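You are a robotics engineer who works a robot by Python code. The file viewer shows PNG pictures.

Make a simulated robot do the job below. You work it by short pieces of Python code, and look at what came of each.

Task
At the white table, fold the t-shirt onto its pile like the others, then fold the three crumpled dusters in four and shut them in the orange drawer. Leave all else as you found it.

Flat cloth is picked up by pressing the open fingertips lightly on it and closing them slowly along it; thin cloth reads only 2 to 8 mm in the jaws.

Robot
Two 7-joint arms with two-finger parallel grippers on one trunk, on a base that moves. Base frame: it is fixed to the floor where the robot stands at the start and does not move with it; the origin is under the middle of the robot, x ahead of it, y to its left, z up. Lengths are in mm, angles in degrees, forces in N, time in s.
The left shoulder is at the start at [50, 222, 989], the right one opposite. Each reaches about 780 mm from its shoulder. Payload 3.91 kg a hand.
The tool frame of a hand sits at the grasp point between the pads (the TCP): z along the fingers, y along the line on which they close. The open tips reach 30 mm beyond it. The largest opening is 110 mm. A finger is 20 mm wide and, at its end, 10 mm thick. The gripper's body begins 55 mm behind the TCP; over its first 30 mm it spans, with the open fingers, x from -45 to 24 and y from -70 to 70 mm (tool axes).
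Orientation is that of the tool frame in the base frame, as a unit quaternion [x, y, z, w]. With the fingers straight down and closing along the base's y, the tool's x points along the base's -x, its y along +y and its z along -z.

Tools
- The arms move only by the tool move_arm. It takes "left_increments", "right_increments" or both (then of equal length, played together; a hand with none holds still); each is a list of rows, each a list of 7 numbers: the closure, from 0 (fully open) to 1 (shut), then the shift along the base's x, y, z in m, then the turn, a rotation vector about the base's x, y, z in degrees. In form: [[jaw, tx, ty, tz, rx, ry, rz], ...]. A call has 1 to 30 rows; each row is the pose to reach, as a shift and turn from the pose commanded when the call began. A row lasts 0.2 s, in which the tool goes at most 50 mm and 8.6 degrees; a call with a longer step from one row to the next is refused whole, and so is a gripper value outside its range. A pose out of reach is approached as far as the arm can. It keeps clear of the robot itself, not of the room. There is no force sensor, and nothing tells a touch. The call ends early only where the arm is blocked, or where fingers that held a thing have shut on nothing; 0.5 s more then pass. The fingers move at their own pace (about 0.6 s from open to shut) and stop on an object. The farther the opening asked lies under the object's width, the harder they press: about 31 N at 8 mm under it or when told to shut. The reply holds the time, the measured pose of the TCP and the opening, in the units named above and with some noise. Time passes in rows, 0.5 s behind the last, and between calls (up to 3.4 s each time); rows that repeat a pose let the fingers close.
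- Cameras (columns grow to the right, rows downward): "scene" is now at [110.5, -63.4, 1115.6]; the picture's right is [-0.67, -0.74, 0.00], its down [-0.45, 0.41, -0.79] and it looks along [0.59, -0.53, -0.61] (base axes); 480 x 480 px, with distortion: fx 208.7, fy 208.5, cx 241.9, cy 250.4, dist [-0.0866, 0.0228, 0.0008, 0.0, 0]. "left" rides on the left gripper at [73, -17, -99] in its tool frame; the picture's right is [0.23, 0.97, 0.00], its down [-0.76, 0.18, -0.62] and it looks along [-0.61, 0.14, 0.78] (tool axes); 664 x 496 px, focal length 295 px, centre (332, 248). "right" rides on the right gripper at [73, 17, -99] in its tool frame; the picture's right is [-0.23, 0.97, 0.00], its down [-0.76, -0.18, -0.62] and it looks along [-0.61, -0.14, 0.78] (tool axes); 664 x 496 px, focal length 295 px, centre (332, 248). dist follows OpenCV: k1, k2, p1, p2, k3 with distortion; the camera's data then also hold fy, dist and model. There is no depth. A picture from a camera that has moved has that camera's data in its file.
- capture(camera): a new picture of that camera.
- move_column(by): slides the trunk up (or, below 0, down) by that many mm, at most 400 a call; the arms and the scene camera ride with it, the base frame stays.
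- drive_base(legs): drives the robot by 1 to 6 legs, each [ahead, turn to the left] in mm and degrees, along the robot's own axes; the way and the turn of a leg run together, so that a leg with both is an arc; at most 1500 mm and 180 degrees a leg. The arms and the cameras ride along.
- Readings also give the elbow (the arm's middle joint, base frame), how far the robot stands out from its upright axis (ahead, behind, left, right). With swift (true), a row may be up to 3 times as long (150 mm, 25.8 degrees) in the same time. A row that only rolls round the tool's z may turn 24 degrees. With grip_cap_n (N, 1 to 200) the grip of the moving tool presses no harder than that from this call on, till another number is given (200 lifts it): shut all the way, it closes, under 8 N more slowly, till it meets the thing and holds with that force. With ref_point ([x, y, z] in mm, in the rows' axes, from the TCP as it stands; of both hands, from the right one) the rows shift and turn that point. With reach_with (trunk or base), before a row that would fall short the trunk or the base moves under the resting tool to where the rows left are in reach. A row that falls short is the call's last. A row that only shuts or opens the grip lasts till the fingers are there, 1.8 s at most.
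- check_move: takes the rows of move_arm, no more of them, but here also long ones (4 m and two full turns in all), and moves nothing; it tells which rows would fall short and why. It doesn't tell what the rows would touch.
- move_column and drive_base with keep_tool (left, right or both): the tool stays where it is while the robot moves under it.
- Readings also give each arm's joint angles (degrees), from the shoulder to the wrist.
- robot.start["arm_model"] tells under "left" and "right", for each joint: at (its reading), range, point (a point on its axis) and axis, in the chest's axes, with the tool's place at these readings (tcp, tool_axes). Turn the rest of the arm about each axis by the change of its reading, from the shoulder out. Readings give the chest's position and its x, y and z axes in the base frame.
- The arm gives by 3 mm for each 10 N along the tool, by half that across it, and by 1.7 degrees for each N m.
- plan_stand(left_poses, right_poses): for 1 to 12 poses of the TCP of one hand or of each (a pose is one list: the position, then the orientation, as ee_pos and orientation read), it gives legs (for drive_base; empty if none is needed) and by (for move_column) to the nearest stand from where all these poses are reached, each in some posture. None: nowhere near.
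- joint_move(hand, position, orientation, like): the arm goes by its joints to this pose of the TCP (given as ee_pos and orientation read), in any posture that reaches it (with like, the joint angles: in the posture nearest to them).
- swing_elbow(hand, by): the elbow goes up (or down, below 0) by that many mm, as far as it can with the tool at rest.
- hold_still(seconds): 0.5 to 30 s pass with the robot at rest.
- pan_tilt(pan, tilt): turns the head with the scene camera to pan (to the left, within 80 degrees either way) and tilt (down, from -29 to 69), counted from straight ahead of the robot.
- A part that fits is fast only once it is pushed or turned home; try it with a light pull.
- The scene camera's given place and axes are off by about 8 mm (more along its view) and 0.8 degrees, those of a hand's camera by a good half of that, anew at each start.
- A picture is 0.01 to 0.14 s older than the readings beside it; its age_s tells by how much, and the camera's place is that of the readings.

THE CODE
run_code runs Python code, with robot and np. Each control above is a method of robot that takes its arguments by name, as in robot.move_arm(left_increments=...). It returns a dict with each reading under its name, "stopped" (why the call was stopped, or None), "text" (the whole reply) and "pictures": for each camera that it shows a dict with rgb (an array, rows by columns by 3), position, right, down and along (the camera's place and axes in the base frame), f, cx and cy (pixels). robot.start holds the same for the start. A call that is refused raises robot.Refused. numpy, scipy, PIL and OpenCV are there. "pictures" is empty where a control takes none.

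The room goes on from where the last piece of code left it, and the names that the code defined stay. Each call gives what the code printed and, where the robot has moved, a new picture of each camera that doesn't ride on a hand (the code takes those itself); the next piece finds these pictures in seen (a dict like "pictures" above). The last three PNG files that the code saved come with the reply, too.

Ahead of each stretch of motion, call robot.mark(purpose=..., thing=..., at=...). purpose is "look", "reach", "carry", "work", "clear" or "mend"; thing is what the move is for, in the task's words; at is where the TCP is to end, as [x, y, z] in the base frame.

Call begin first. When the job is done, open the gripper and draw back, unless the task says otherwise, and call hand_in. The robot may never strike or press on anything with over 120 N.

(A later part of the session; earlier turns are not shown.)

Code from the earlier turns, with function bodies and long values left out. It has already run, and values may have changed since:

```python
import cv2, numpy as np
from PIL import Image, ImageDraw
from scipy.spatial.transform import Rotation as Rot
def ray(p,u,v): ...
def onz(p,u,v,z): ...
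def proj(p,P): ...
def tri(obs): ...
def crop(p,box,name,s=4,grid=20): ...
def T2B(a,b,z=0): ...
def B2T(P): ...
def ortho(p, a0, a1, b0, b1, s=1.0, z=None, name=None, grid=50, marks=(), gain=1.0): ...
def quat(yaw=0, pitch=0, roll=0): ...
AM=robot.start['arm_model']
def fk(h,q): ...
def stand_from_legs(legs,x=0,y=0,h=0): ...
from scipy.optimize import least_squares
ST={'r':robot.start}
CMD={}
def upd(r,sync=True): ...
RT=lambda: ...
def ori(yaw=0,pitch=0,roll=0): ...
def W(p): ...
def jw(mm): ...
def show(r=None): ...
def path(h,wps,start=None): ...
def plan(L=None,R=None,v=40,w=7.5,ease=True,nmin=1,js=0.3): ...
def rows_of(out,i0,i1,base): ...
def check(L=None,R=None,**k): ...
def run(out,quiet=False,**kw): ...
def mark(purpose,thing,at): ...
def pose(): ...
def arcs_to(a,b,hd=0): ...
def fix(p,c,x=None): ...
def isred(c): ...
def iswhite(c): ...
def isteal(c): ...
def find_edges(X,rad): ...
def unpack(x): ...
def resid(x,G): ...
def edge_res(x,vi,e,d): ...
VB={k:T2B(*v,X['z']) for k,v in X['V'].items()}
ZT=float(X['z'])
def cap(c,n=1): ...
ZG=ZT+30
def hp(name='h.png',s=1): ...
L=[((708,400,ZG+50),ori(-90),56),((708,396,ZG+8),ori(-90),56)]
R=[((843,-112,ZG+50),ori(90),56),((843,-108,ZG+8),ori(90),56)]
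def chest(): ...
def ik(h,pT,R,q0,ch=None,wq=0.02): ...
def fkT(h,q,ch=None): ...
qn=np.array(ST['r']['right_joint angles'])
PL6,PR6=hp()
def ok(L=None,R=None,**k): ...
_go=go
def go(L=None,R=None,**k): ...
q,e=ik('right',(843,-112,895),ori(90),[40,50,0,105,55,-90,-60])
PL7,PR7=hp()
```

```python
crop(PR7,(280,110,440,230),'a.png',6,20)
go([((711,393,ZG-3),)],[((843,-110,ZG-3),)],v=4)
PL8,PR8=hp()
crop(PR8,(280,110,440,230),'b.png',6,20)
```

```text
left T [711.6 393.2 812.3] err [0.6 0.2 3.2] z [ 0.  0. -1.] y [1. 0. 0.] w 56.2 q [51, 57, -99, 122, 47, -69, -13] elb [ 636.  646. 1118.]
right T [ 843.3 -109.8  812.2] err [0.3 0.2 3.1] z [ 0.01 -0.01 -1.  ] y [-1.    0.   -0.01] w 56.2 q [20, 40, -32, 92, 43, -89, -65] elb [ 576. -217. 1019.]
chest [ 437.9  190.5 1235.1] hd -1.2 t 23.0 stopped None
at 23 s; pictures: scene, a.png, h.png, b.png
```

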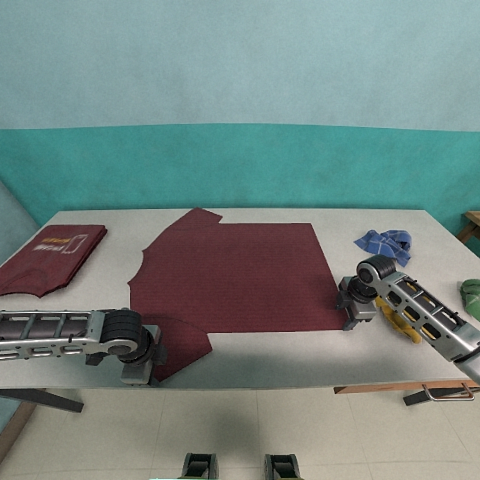

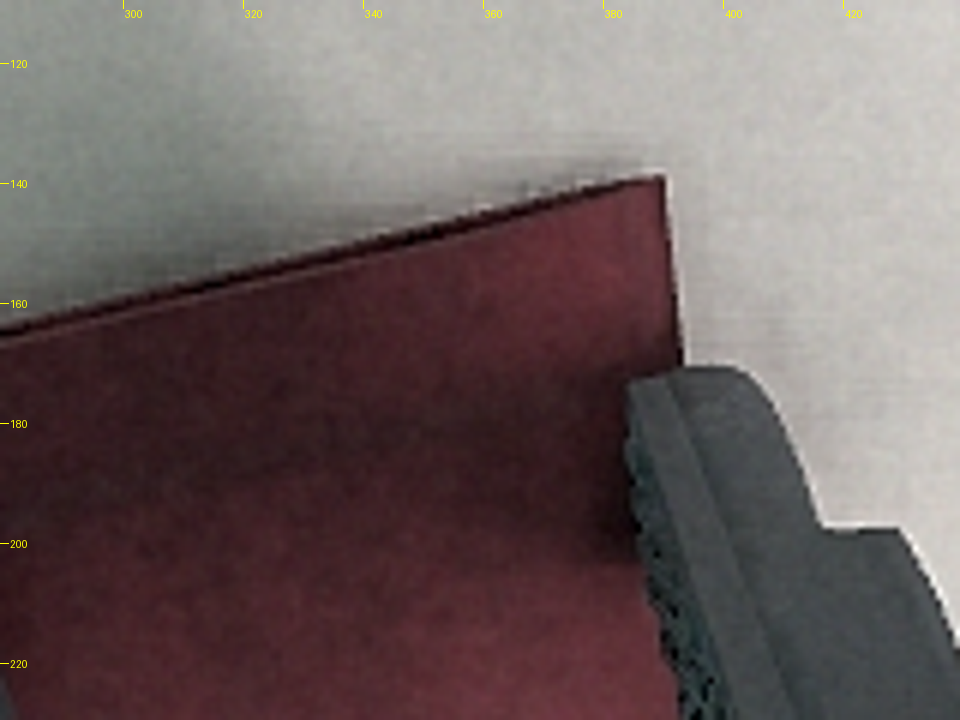

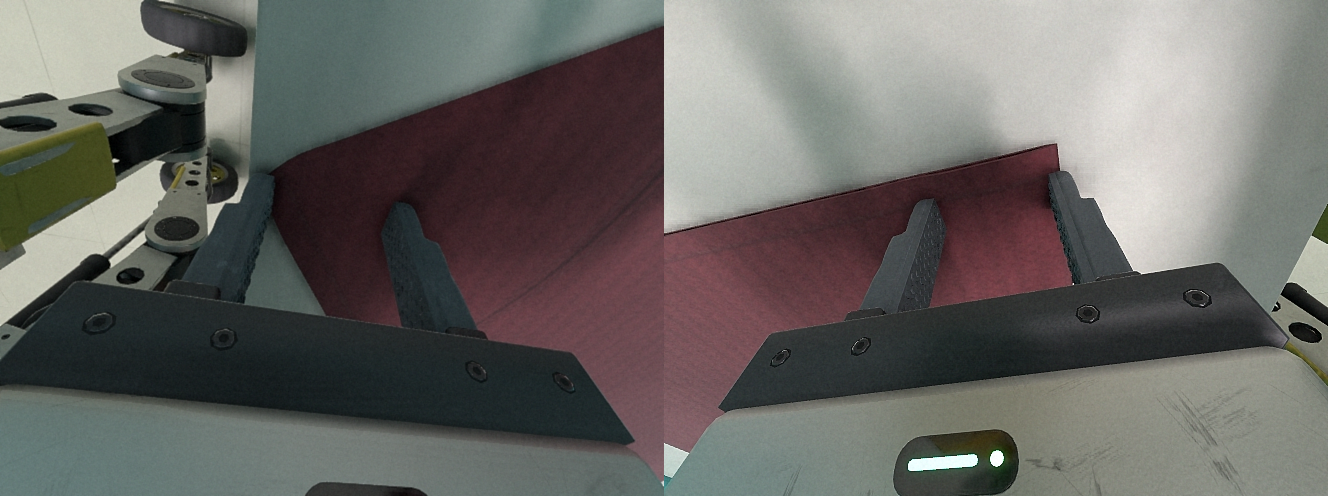

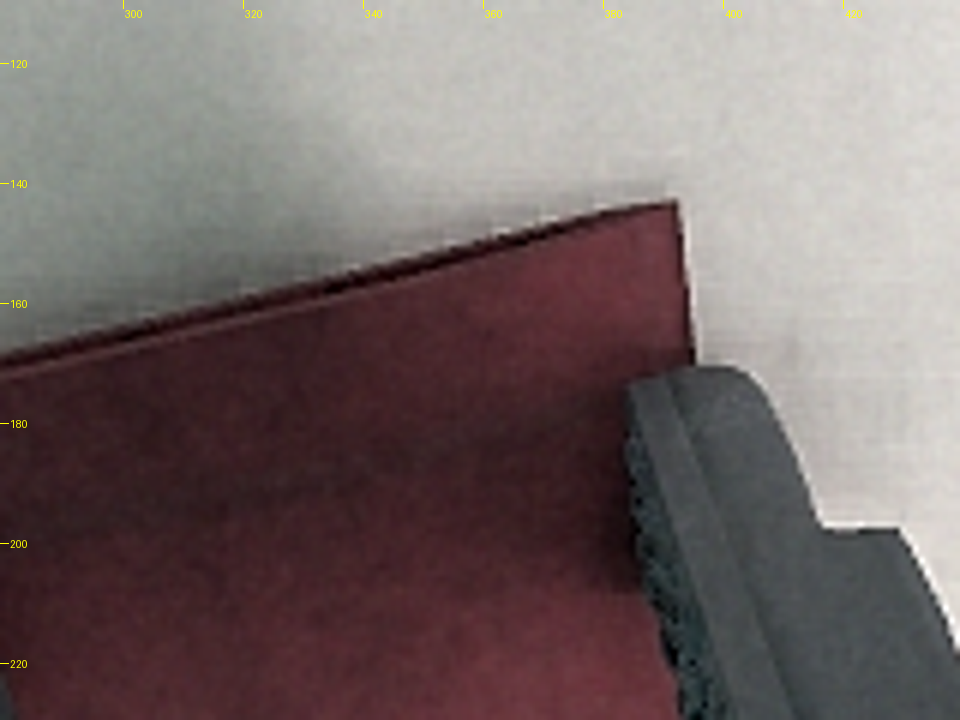

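```python
ZG=812.0
mark('work','t-shirt',[711,393,ZG])
go([((711,393,ZG-1.5),None,50),(None,None,0)],[((843,-110,ZG-1.5),None,50),(None,None,0)],js=0.055,ease=False)
PL9,PR9=hp(s=1.3)
```

```text
left T [711.4 393.  812.4] err [ 0.4 -0.   1.9] z [ 0.01 -0.   -1.  ] y [1.   0.   0.01] w 3.1 q [50, 57, -99, 122, 46, -69, -13] elb [ 635.  647. 1118.]
right T [ 843.3 -109.9  812.5] err [0.3 0.1 2. ] z [ 0. -0. -1.] y [-1.  0. -0.] w 7.0 q [20, 40, -32, 92, 44, -89, -65] elb [ 576. -217. 1019.]
chest [ 438.4  190.4 1234.8] hd -1.2 t 31.4 stopped None
at 31 s; pictures: scene, h.png
```

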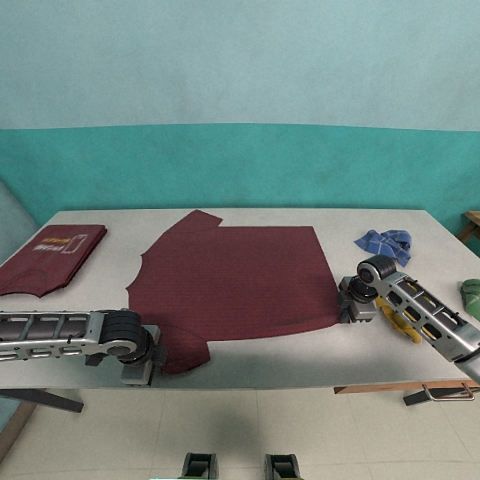

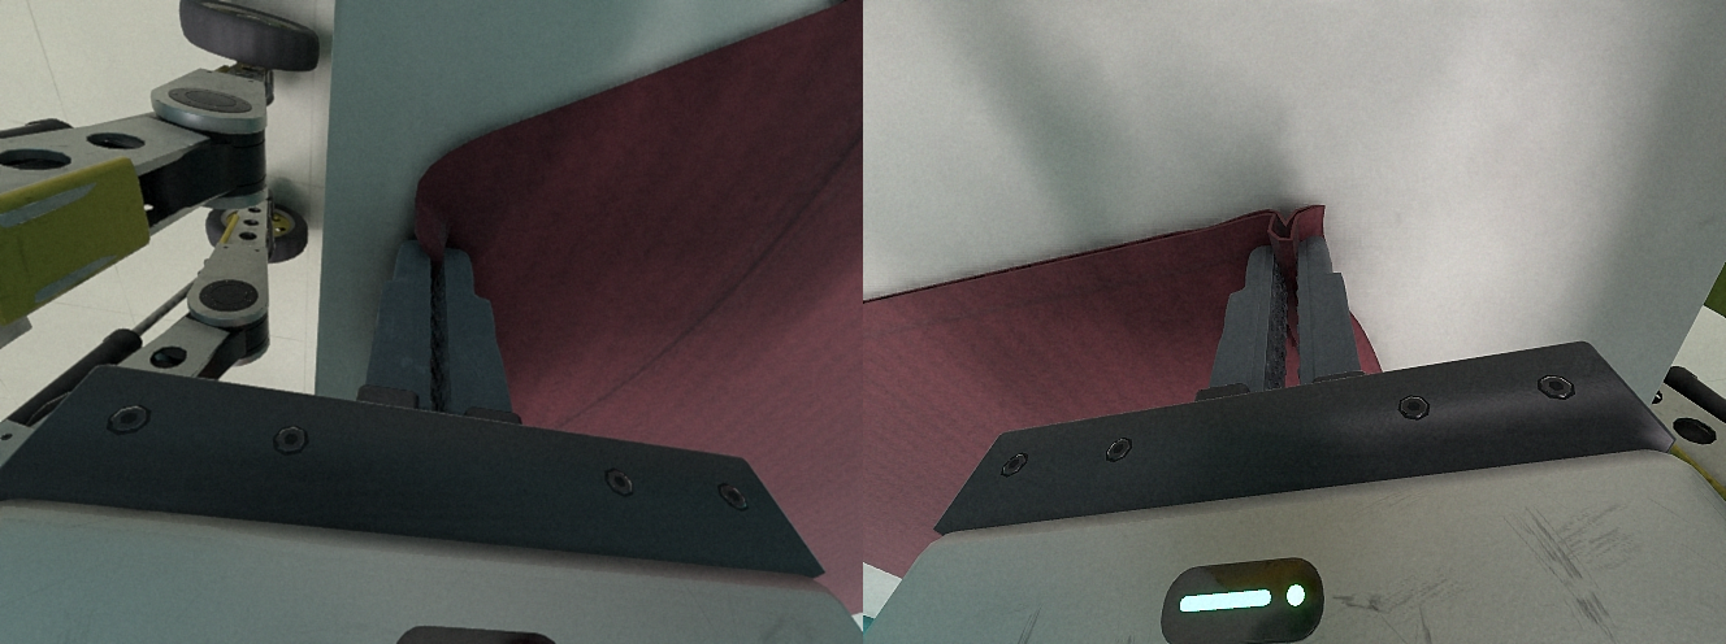

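```python
def top(name='t.png',box=(600,1450,-450,750),s=1.1,n=3,z=None,marks=(),gain=1.15,grid=50):
    p=cap('scene',n); ortho(p,*box,s,z=z,name=name,marks=marks,gain=gain,grid=grid); return p
mark('work','t-shirt',[590,393,ZG+15])
go([((700,393,ZG+15),)],[((832,-110,ZG+15),)],v=10)
r=upd(robot.drive_base(legs=[[-110,0]])); show()
top(); hp();
```

```text
left T [700.6 393.5 827.4] err [0.6 0.5 0.4] z [ 0.01 -0.   -1.  ] y [1.   0.   0.01] w 3.1 q [51, 59, -98, 126, 46, -71, -12] elb [ 630.  653. 1124.]
right T [ 832.1 -109.7  827.8] err [0.1 0.3 0.8] z [ 0. -0. -1.] y [-1.  0. -0.] w 3.5 q [18, 42, -31, 97, 45, -92, -63] elb [ 568. -226. 1024.]
chest [ 438.9  190.5 1234.7] hd -1.2 t 32.4 stopped None
left T [593.  395.3 826.9] err [0. 0. 0.] z [ 0.  0. -1.] y [1. 0. 0.] w 3.1 q [51, 59, -98, 126, 46, -71, -12] elb [ 523.  654. 1124.]
right T [ 724.7 -107.7  827.2] err [0. 0. 0.] z [ 0.  0. -1.] y [-1.  0. -0.] w 3.5 q [18, 42, -31, 97, 45, -92, -63] elb [ 460. -223. 1024.]
chest [ 331.9  192.7 1234.8] hd -1.3 t 34.0 stopped None
at 34 s; pictures: scene, t.png, h.png
```

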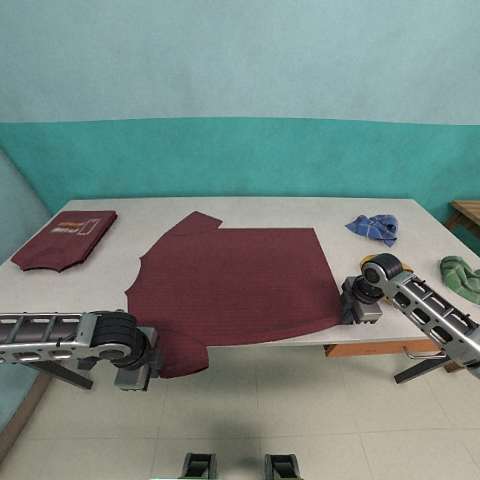

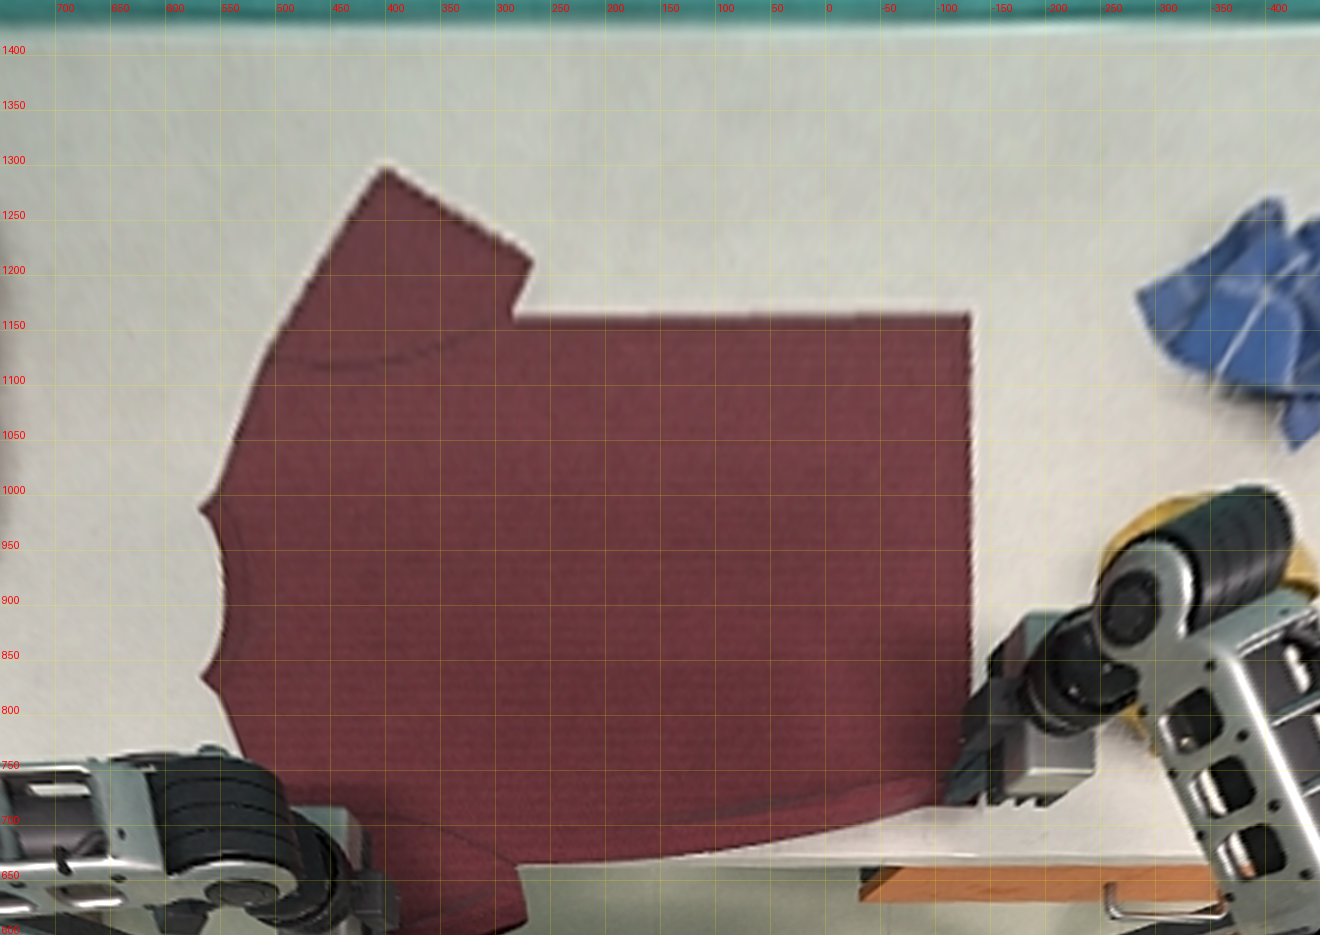

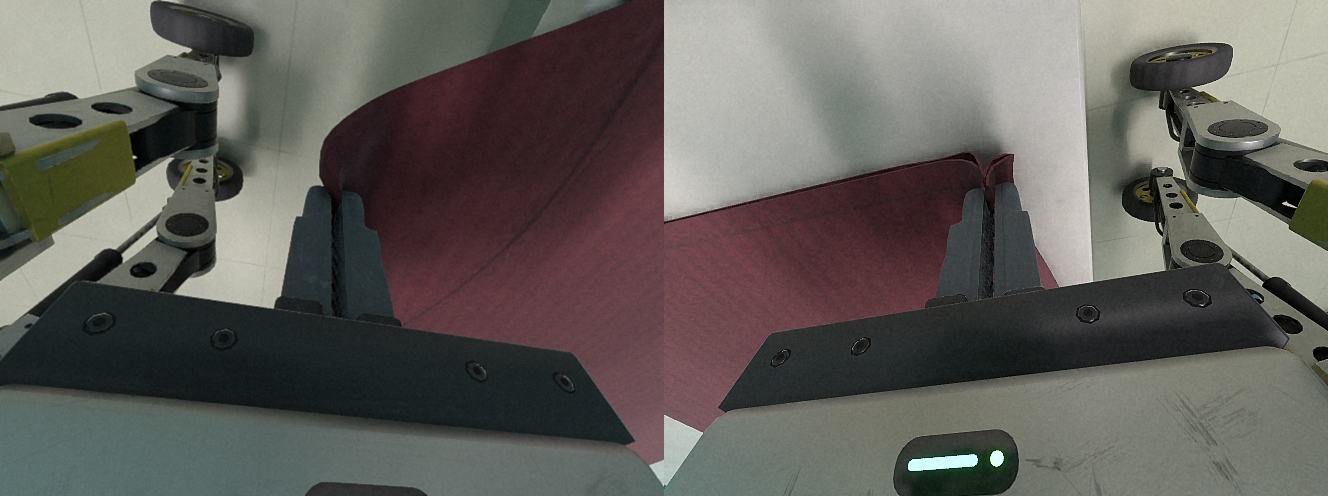

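```python
def tipto(a,b,h,R):
    "TCP (table frame) so that the fingertips' middle is at a,b and h over the table"
    z=(RT().inv()*R).apply([0,0,1]); return np.array([a,b,ZG-30+h])-30*z
def wp(a,b,h,yaw=0,pitch=0,roll=0,op=None):
    R=ori(yaw,pitch,roll); return (tipto(a,b,h,R),R,op)
L=[wp(519,396,15,-90),wp(562,396,92,-90),wp(640,396,145,-90),wp(720,396,150,-90),wp(800,396,108,-90),wp(848,396,48,-90),wp(860,396,14,-90,-5)]
R=[wp(651,-107,15,90),wp(662,-107,26,90),wp(682,-107,36,90,-5),wp(703,-107,38,90,-12),wp(722,-107,32,90,-20),wp(733,-107,22,90,-27),wp(737,-107,15,90,-30)]
mark('work','t-shirt',L[-1][0])
go(L,R,v=[22,28,28,28,28,24,15])
top(box=(600,1300,-350,650),s=1.3); hp(s=1.2);
```

```text
left T [862.8 396.  826.3] err [0.2 0.  0.4] z [-0.08 -0.   -1.  ] y [ 1.    0.   -0.08] w 3.1 q [63, 26, -84, 54, 76, -76, -60] elb [ 637.  519. 1113.]
right T [ 751.5 -106.8  823.5] err [-0.5  0.2  0.5] z [-0.5  -0.   -0.87] y [-0.87 -0.    0.5 ] w 3.5 q [44, 28, -48, 55, 56, -109, -75] elb [ 570. -162. 1052.]
chest [ 331.1  192.7 1235.3] hd -1.3 t 39.7 stopped None
at 40 s; pictures: scene, t.png, h.png
```

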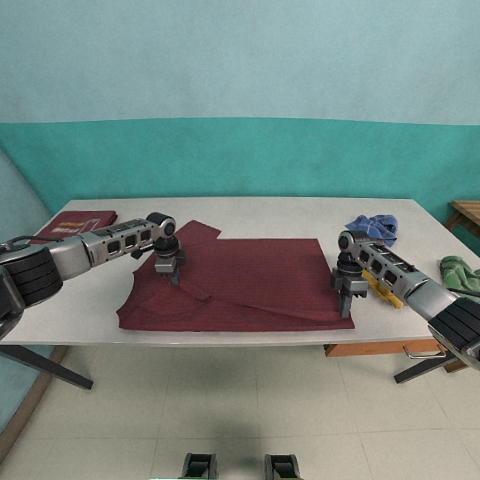

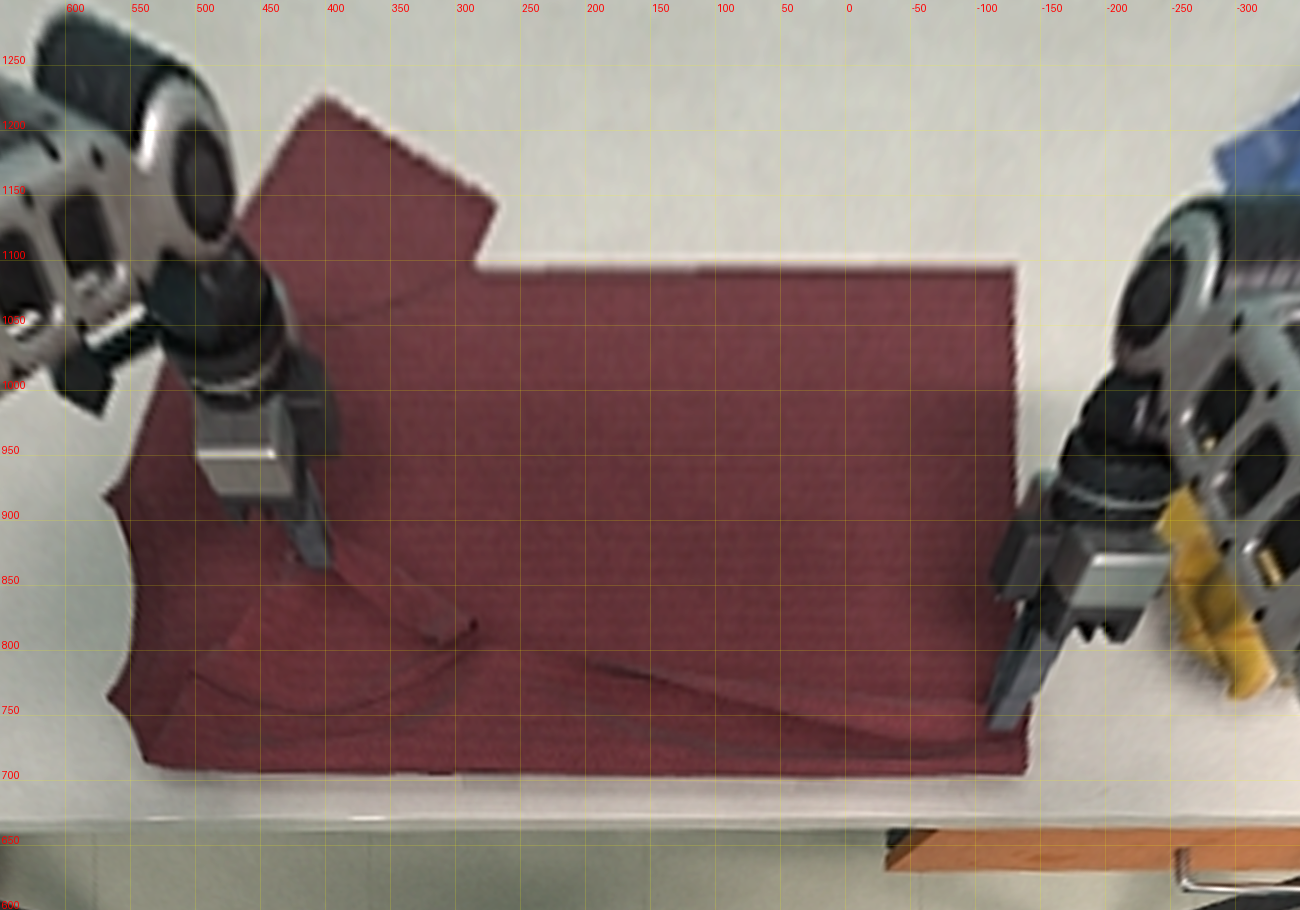

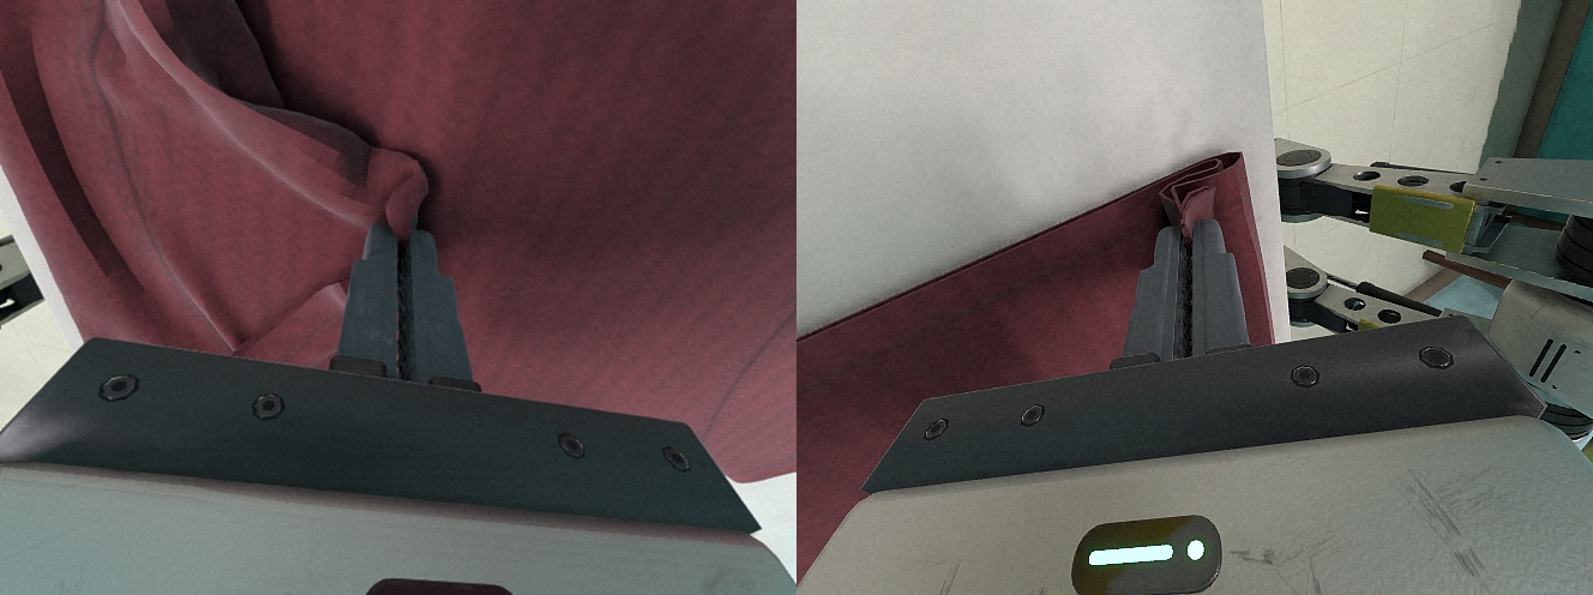

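```python
L=[wp(878,396,18,-90,-3,op=30)]
R=[wp(755,-107,22,90,-15,op=30)]
mark('clear','t-shirt',L[-1][0])
go(L,R,v=8,js=0.1)
top(box=(600,1300,-350,650),s=1.3); hp(s=1.2);
```

```text
left T [879.6 396.1 830.5] err [0.1 0.1 0.5] z [-0.05 -0.   -1.  ] y [ 1.   -0.   -0.05] w 30.0 q [64, 24, -83, 50, 76, -74, -62] elb [ 641.  510. 1115.]
right T [ 762.6 -106.5  833.3] err [-0.1  0.5  0.3] z [-0.26 -0.   -0.96] y [-0.96  0.    0.26] w 30.4 q [38, 35, -44, 73, 55, -101, -69] elb [ 539. -195. 1047.]
chest [ 331.1  192.7 1235.3] hd -1.3 t 41.2 stopped None
at 42 s; pictures: scene, t.png, h.png
```

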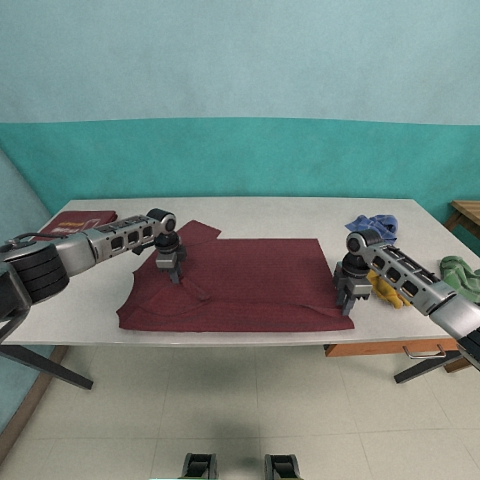

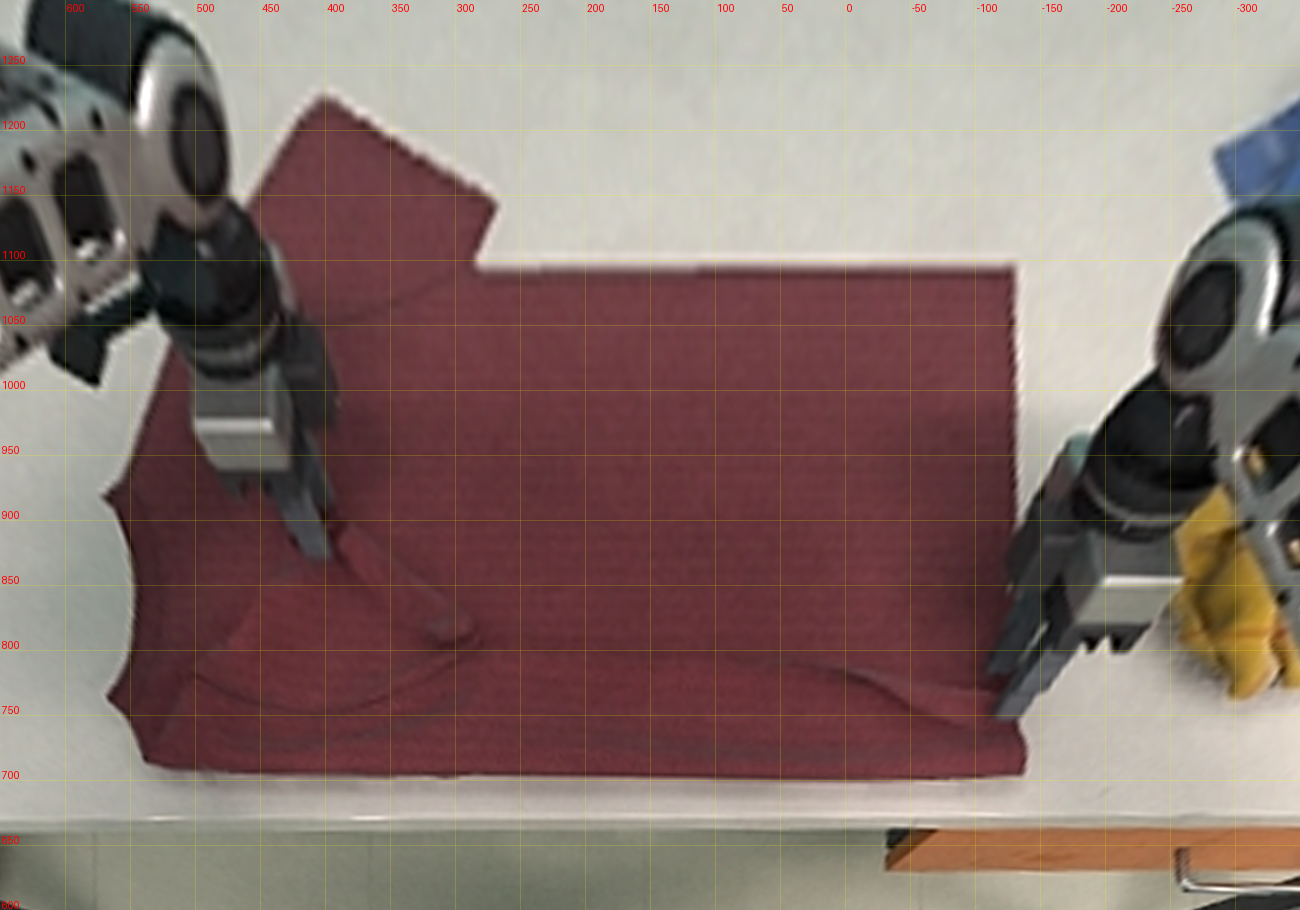

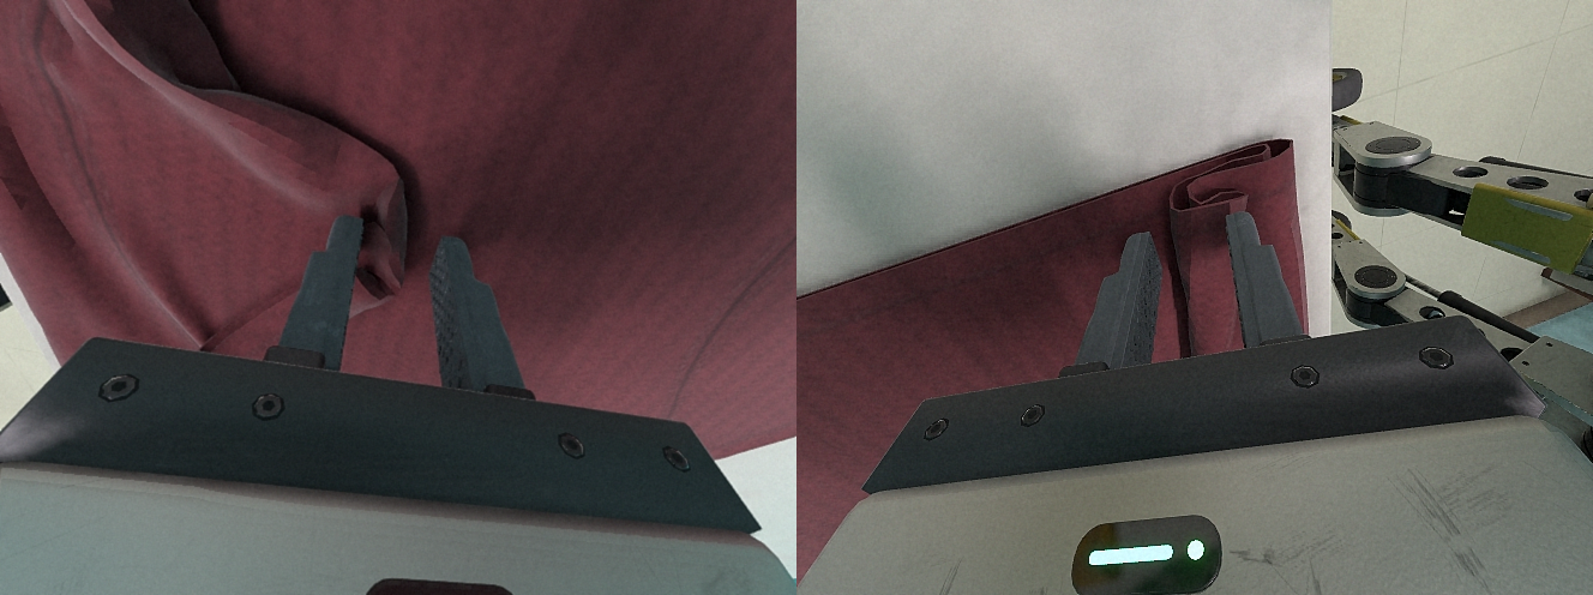

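```python
L=[wp(880,392,12,-90,3),wp(940,385,13,-90,14),wp(950,385,50,-90,18,op=46)]
R=[wp(760,-107,12,90,0),wp(822,-107,10,90,0),wp(840,-107,50,90,5,op=46)]
mark('work','t-shirt',L[1][0])
go(L,R,v=[10,14,25])
top(box=(600,1300,-350,650),s=1.3); hp(s=1.2);
```

```text
left T [940.3 384.7 860.9] err [-0.5 -0.3  0.4] z [ 0.31 -0.   -0.95] y [ 0.95 -0.    0.31] w 46.4 q [66, 26, -85, 58, 63, -59, -52] elb [ 642.  522. 1126.]
right T [ 837.  -107.4  862.2] err [-0.4 -0.4  0.3] z [ 0.09  0.   -1.  ] y [-1.    0.   -0.09] w 46.4 q [40, 36, -42, 76, 48, -87, -69] elb [ 545. -197. 1055.]
chest [ 331.2  192.6 1234.9] hd -1.3 t 43.9 stopped None
at 44 s; pictures: scene, t.png, h.png
```

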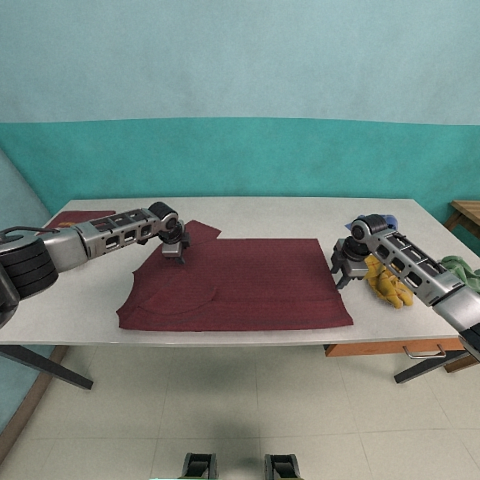

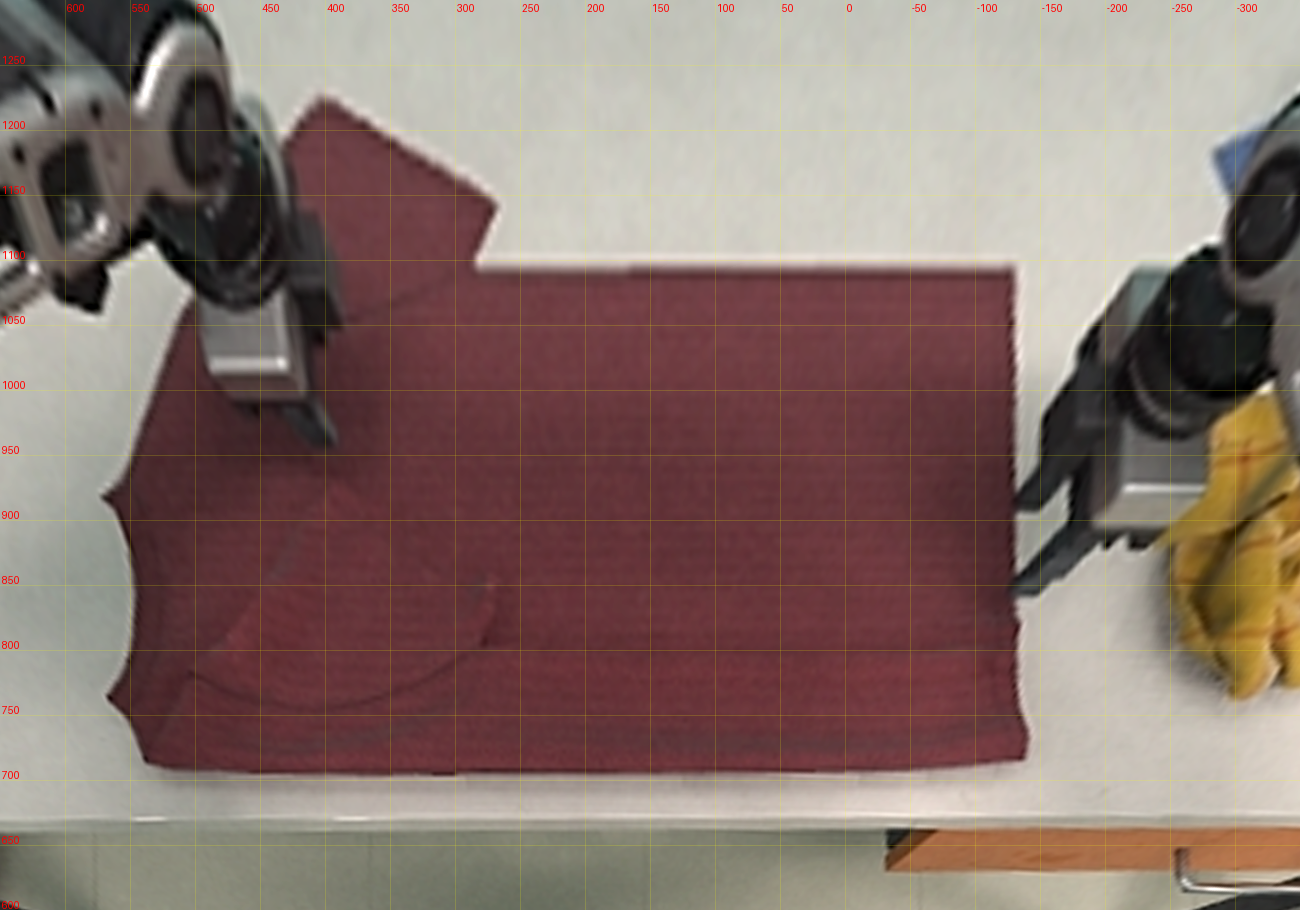

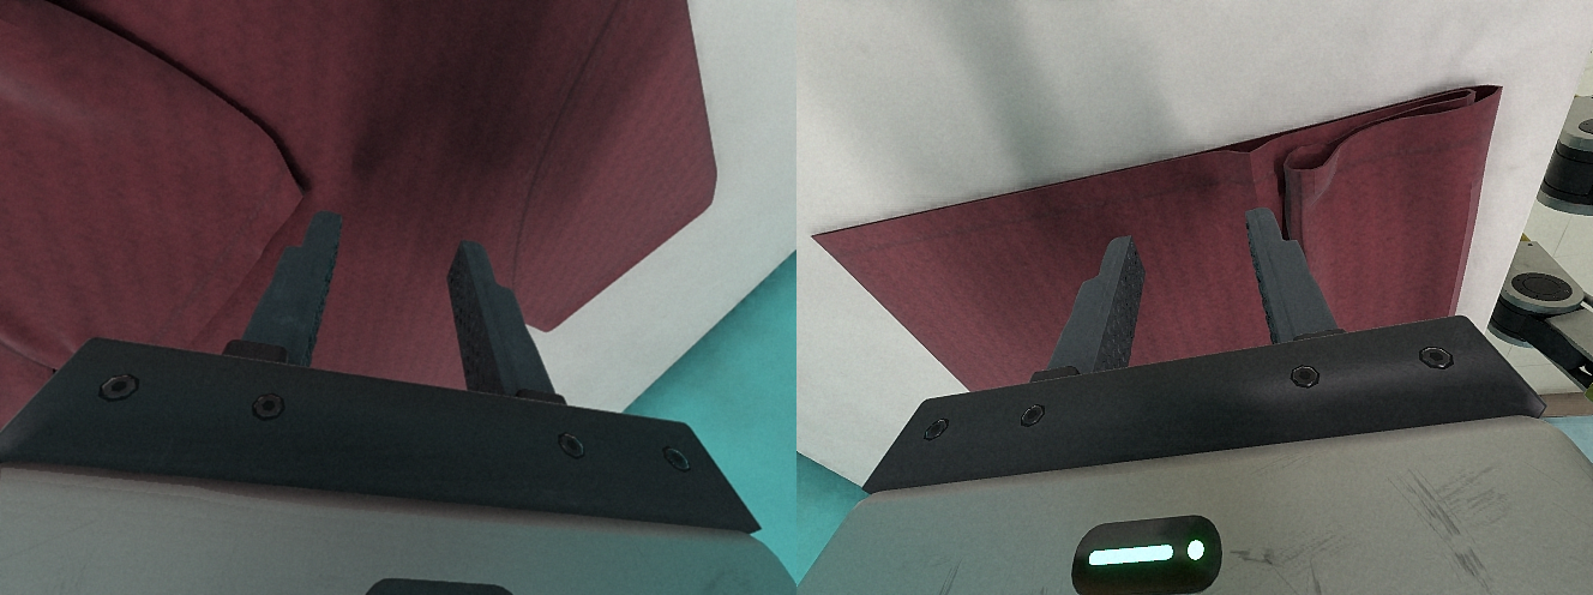

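```python
mark('reach','t-shirt',[1180,385,ZG+4])
r=upd(robot.drive_base(legs=[[212,0]])); show()
L=[wp(1185,385,35,-20,27,op=56),wp(1194,385,14,0,28,op=56)]
R=[wp(1064,-106,32,90,0,op=42),wp(1067,-105,10,90,0,op=42)]
go(L,R,v=15)
p=top(box=(600,1300,-350,650),s=1.3); l,r=hp(s=1.2)
ortho(l,1080,1280,280,500,3,name='a.png',grid=20); ortho(r,980,1150,-190,0,3,name='b.png',grid=20)
a=Image.open('a.png');b=Image.open('b.png');c=Image.new('RGB',(a.width+b.width,a.height));c.paste(a,(0,0));c.paste(b,(a.width,0));c.save('c.png')
top(box=(600,1300,-350,650),s=1.3); hp(s=1.2); c.save('c.png')
```

```text
left T [1115.6  380.8  860.6] err [0. 0. 0.] z [ 0.31  0.   -0.95] y [ 0.95 -0.    0.31] w 46.4 q [66, 26, -85, 58, 63, -59, -52] elb [ 817.  518. 1126.]
right T [1011.9 -111.   861.9] err [0. 0. 0.] z [ 0.09  0.   -1.  ] y [-1.   -0.   -0.09] w 46.4 q [40, 36, -42, 76, 48, -87, -69] elb [ 721. -201. 1054.]
chest [ 506.4  188.8 1234.9] hd -1.3 t 49.9 stopped stopped in leg 1: the robot was blocked (the scanner: something stands in the base's way); the commanded pose is now the measured one
left T [1179.5  384.6  822.2] err [-0.4 -0.4 -0.3] z [ 0.47 -0.   -0.88] y [ 0.  1. -0.] w 55.4 q [61, 8, -68, 21, 54, -42, 18] elb [ 825.  429. 1098.]
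right T [1067.4 -104.9  821.8] err [ 0.4  0.1 -0.2] z [-0. -0. -1.] y [-1.  0.  0.] w 43.3 q [54, 20, -45, 38, 46, -80, -83] elb [ 787. -126. 1077.]
chest [ 506.4  188.8 1234.9] hd -1.3 t 53.4 stopped None
at 53 s; pictures: scene, t.png, h.png, c.png
```

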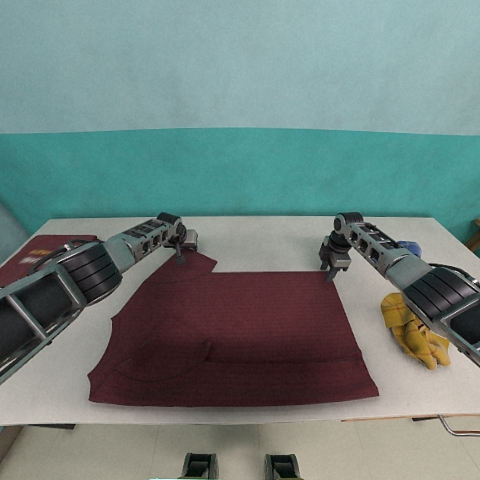

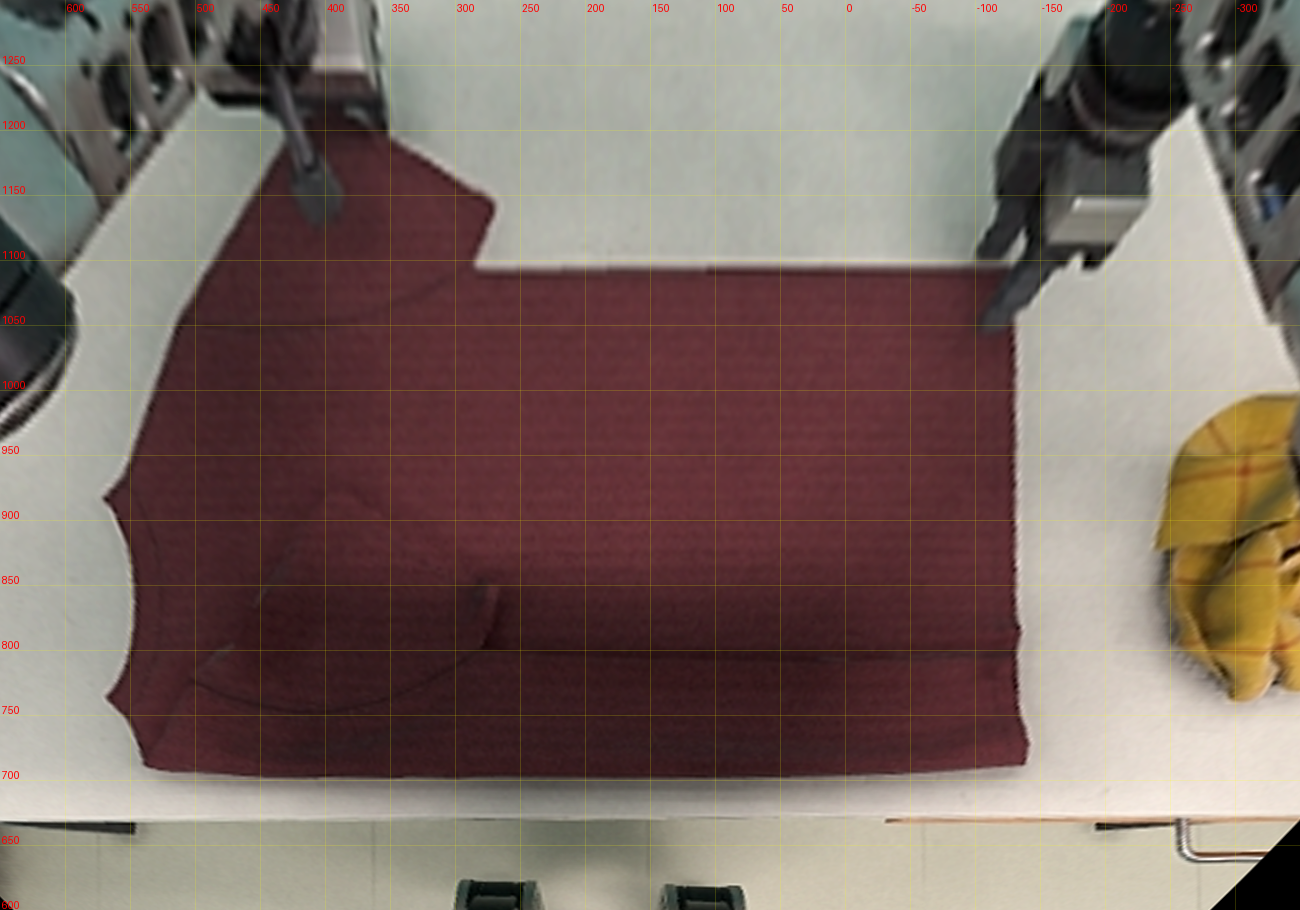

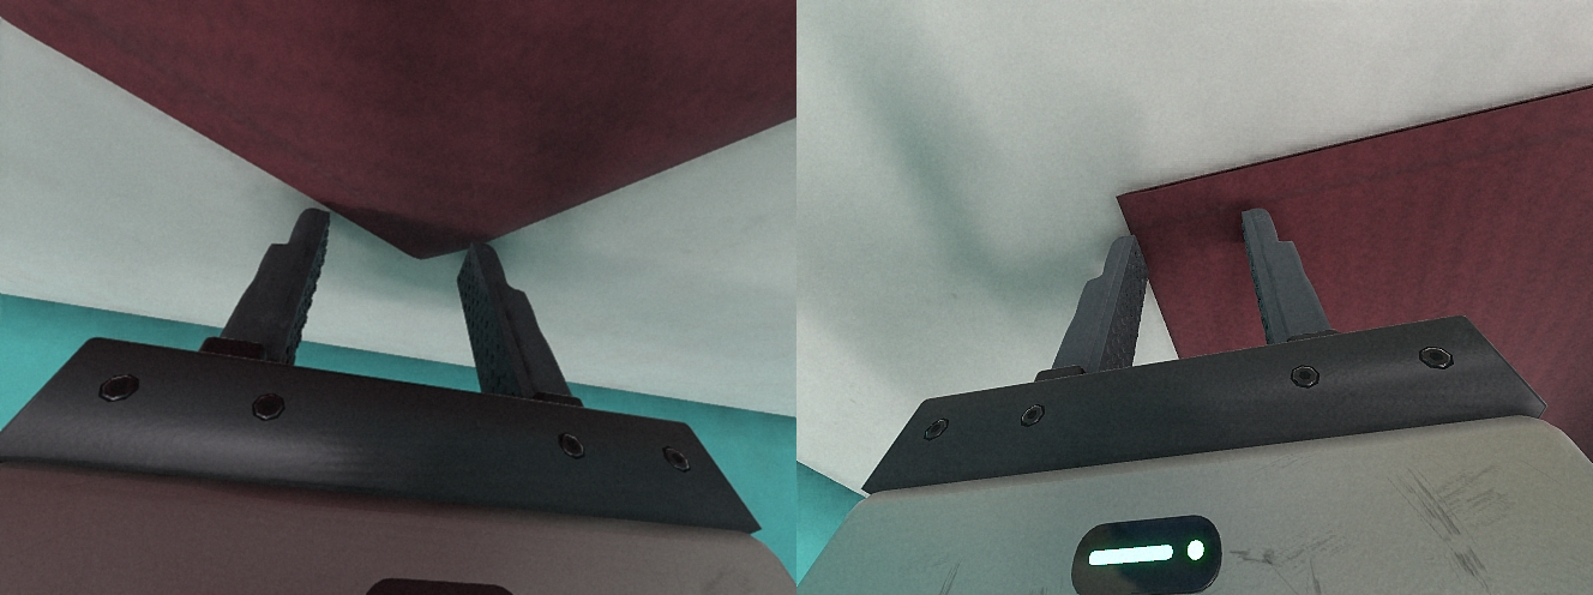

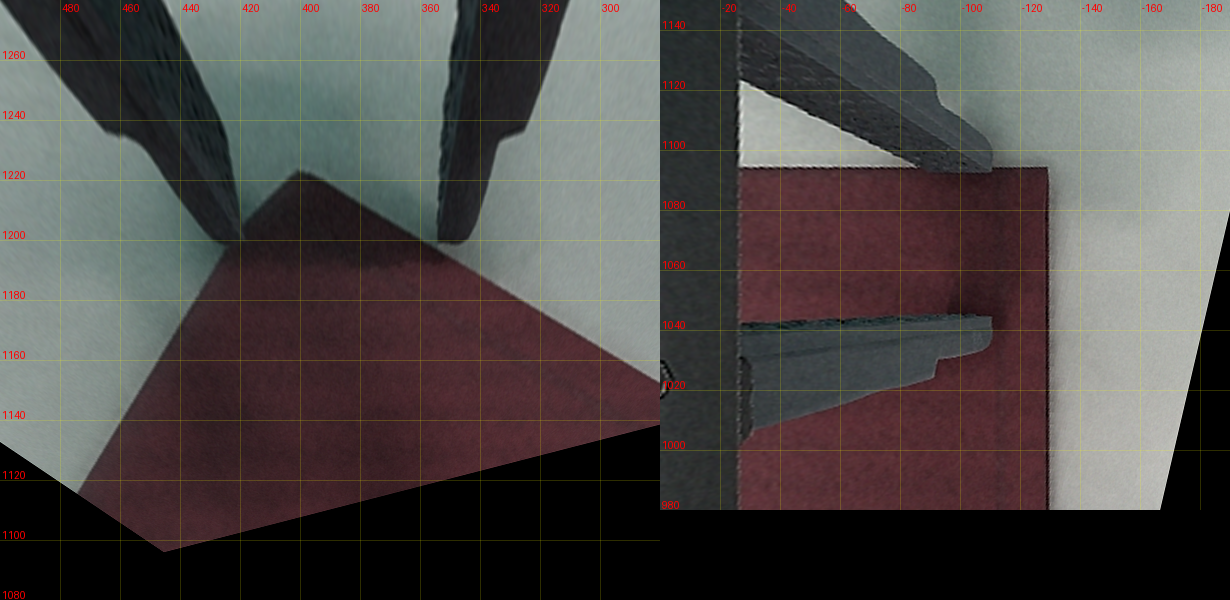

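```python
def drive(legs,**k):
    r=upd(robot.drive_base(legs=[[float(a),float(b)] for a,b in legs],**k)); show()
    if r['stopped']: raise RuntimeError(r['stopped'])
    return r
L=[wp(1194,385,3.2,0,28,op=56),wp(1194,385,3.4,0,28,op=10),wp(1194,385,4.4,0,28,op=0)]
R=[wp(1067,-105,-1.5,90,0,op=42),wp(1051,-105,-1.3,90,0,op=10),wp(1048,-105,-0.3,90,0,op=0)]
mark('work','t-shirt',L[1][0])
go(L,R,v=5,js=0.06,ease=False)
hp(s=1.2);
```

```text
left T [1178.7  384.6  813.4] err [-1.2 -0.4  0.5] z [ 0.47 -0.   -0.88] y [ 0.  1. -0.] w 4.3 q [62, 4, -69, 12, 59, -39, 13] elb [ 828.  408. 1102.]
right T [1047.8 -105.1  812.5] err [-0.2 -0.1  0.8] z [-0. -0. -1.] y [-1.  0.  0.] w 5.9 q [49, 23, -45, 47, 46, -81, -79] elb [ 769. -142. 1062.]
chest [ 506.   188.8 1235.1] hd -1.3 t 56.0 stopped None
at 56 s; pictures: scene, h.png
```

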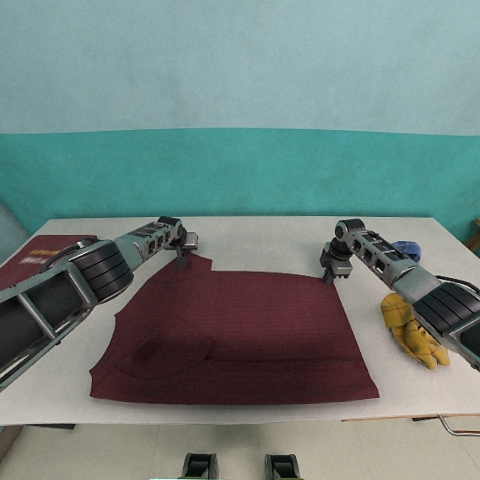

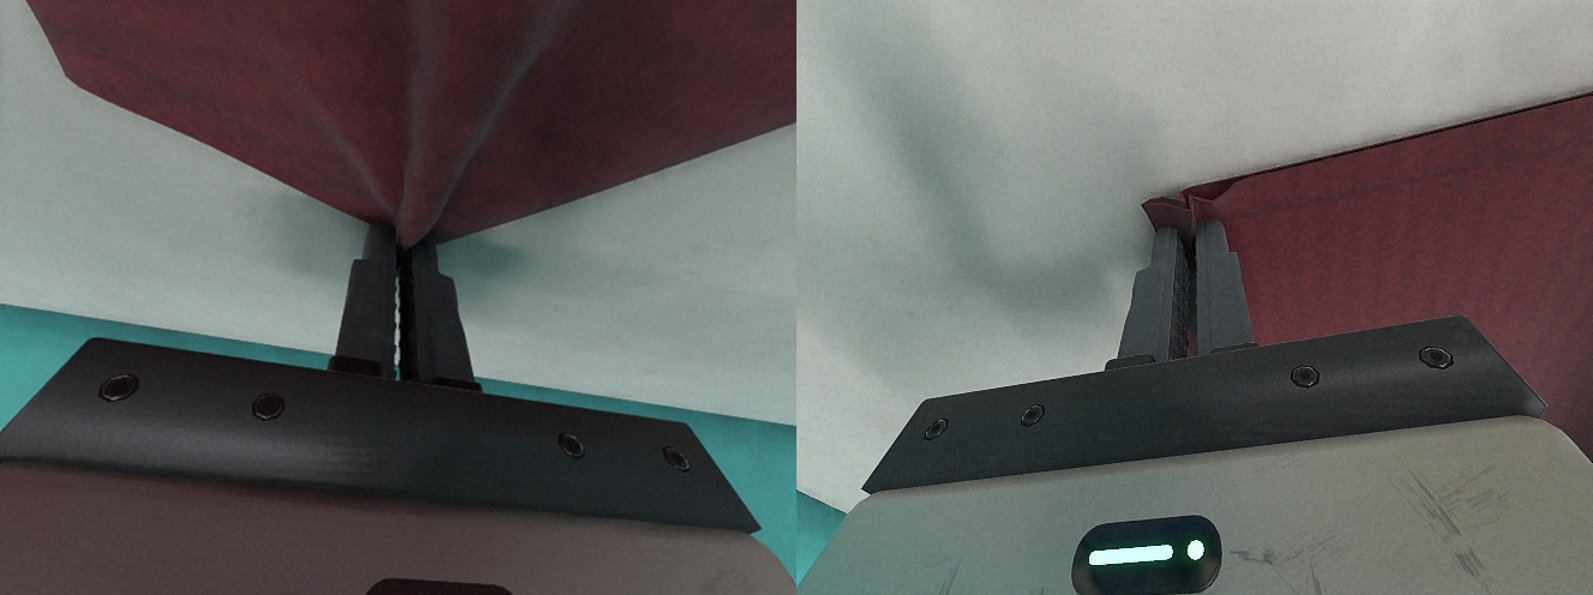

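```python
L=[wp(1165,385,62,0,28),wp(1095,385,135,0,25),wp(1000,385,160,0,22),wp(905,385,135,0,22),wp(838,385,72,0,26),wp(811,385,22,0,28)]
R=[wp(1040,-105,17,90,3),wp(1020,-105,34,90,9),wp(993,-105,42,90,16),wp(968,-105,36,90,23),wp(950,-105,25,90,28),wp(940,-105,15,90,30)]
mark('work','t-shirt',L[-1][0])
go(L,R,v=[24,28,28,28,26,16])
top(box=(600,1300,-350,650),s=1.3); hp(s=1.2);
```

```text
left T [796.4 384.4 829.8] err [-0.5 -0.6 -0.7] z [ 0.47 -0.   -0.88] y [ 0.  1. -0.] w 4.3 q [38, 59, -97, 131, 4, -72, 94] elb [ 669.  653. 1099.]
right T [ 924.8 -104.8  823.2] err [-0.2  0.2  0.2] z [ 0.5  -0.   -0.87] y [-0.87 -0.   -0.5 ] w 3.9 q [8, 51, -37, 107, 25, -59, -47] elb [ 592. -258. 1042.]
chest [ 506.5  188.8 1235.2] hd -1.3 t 60.9 stopped None
at 61 s; pictures: scene, t.png, h.png
```

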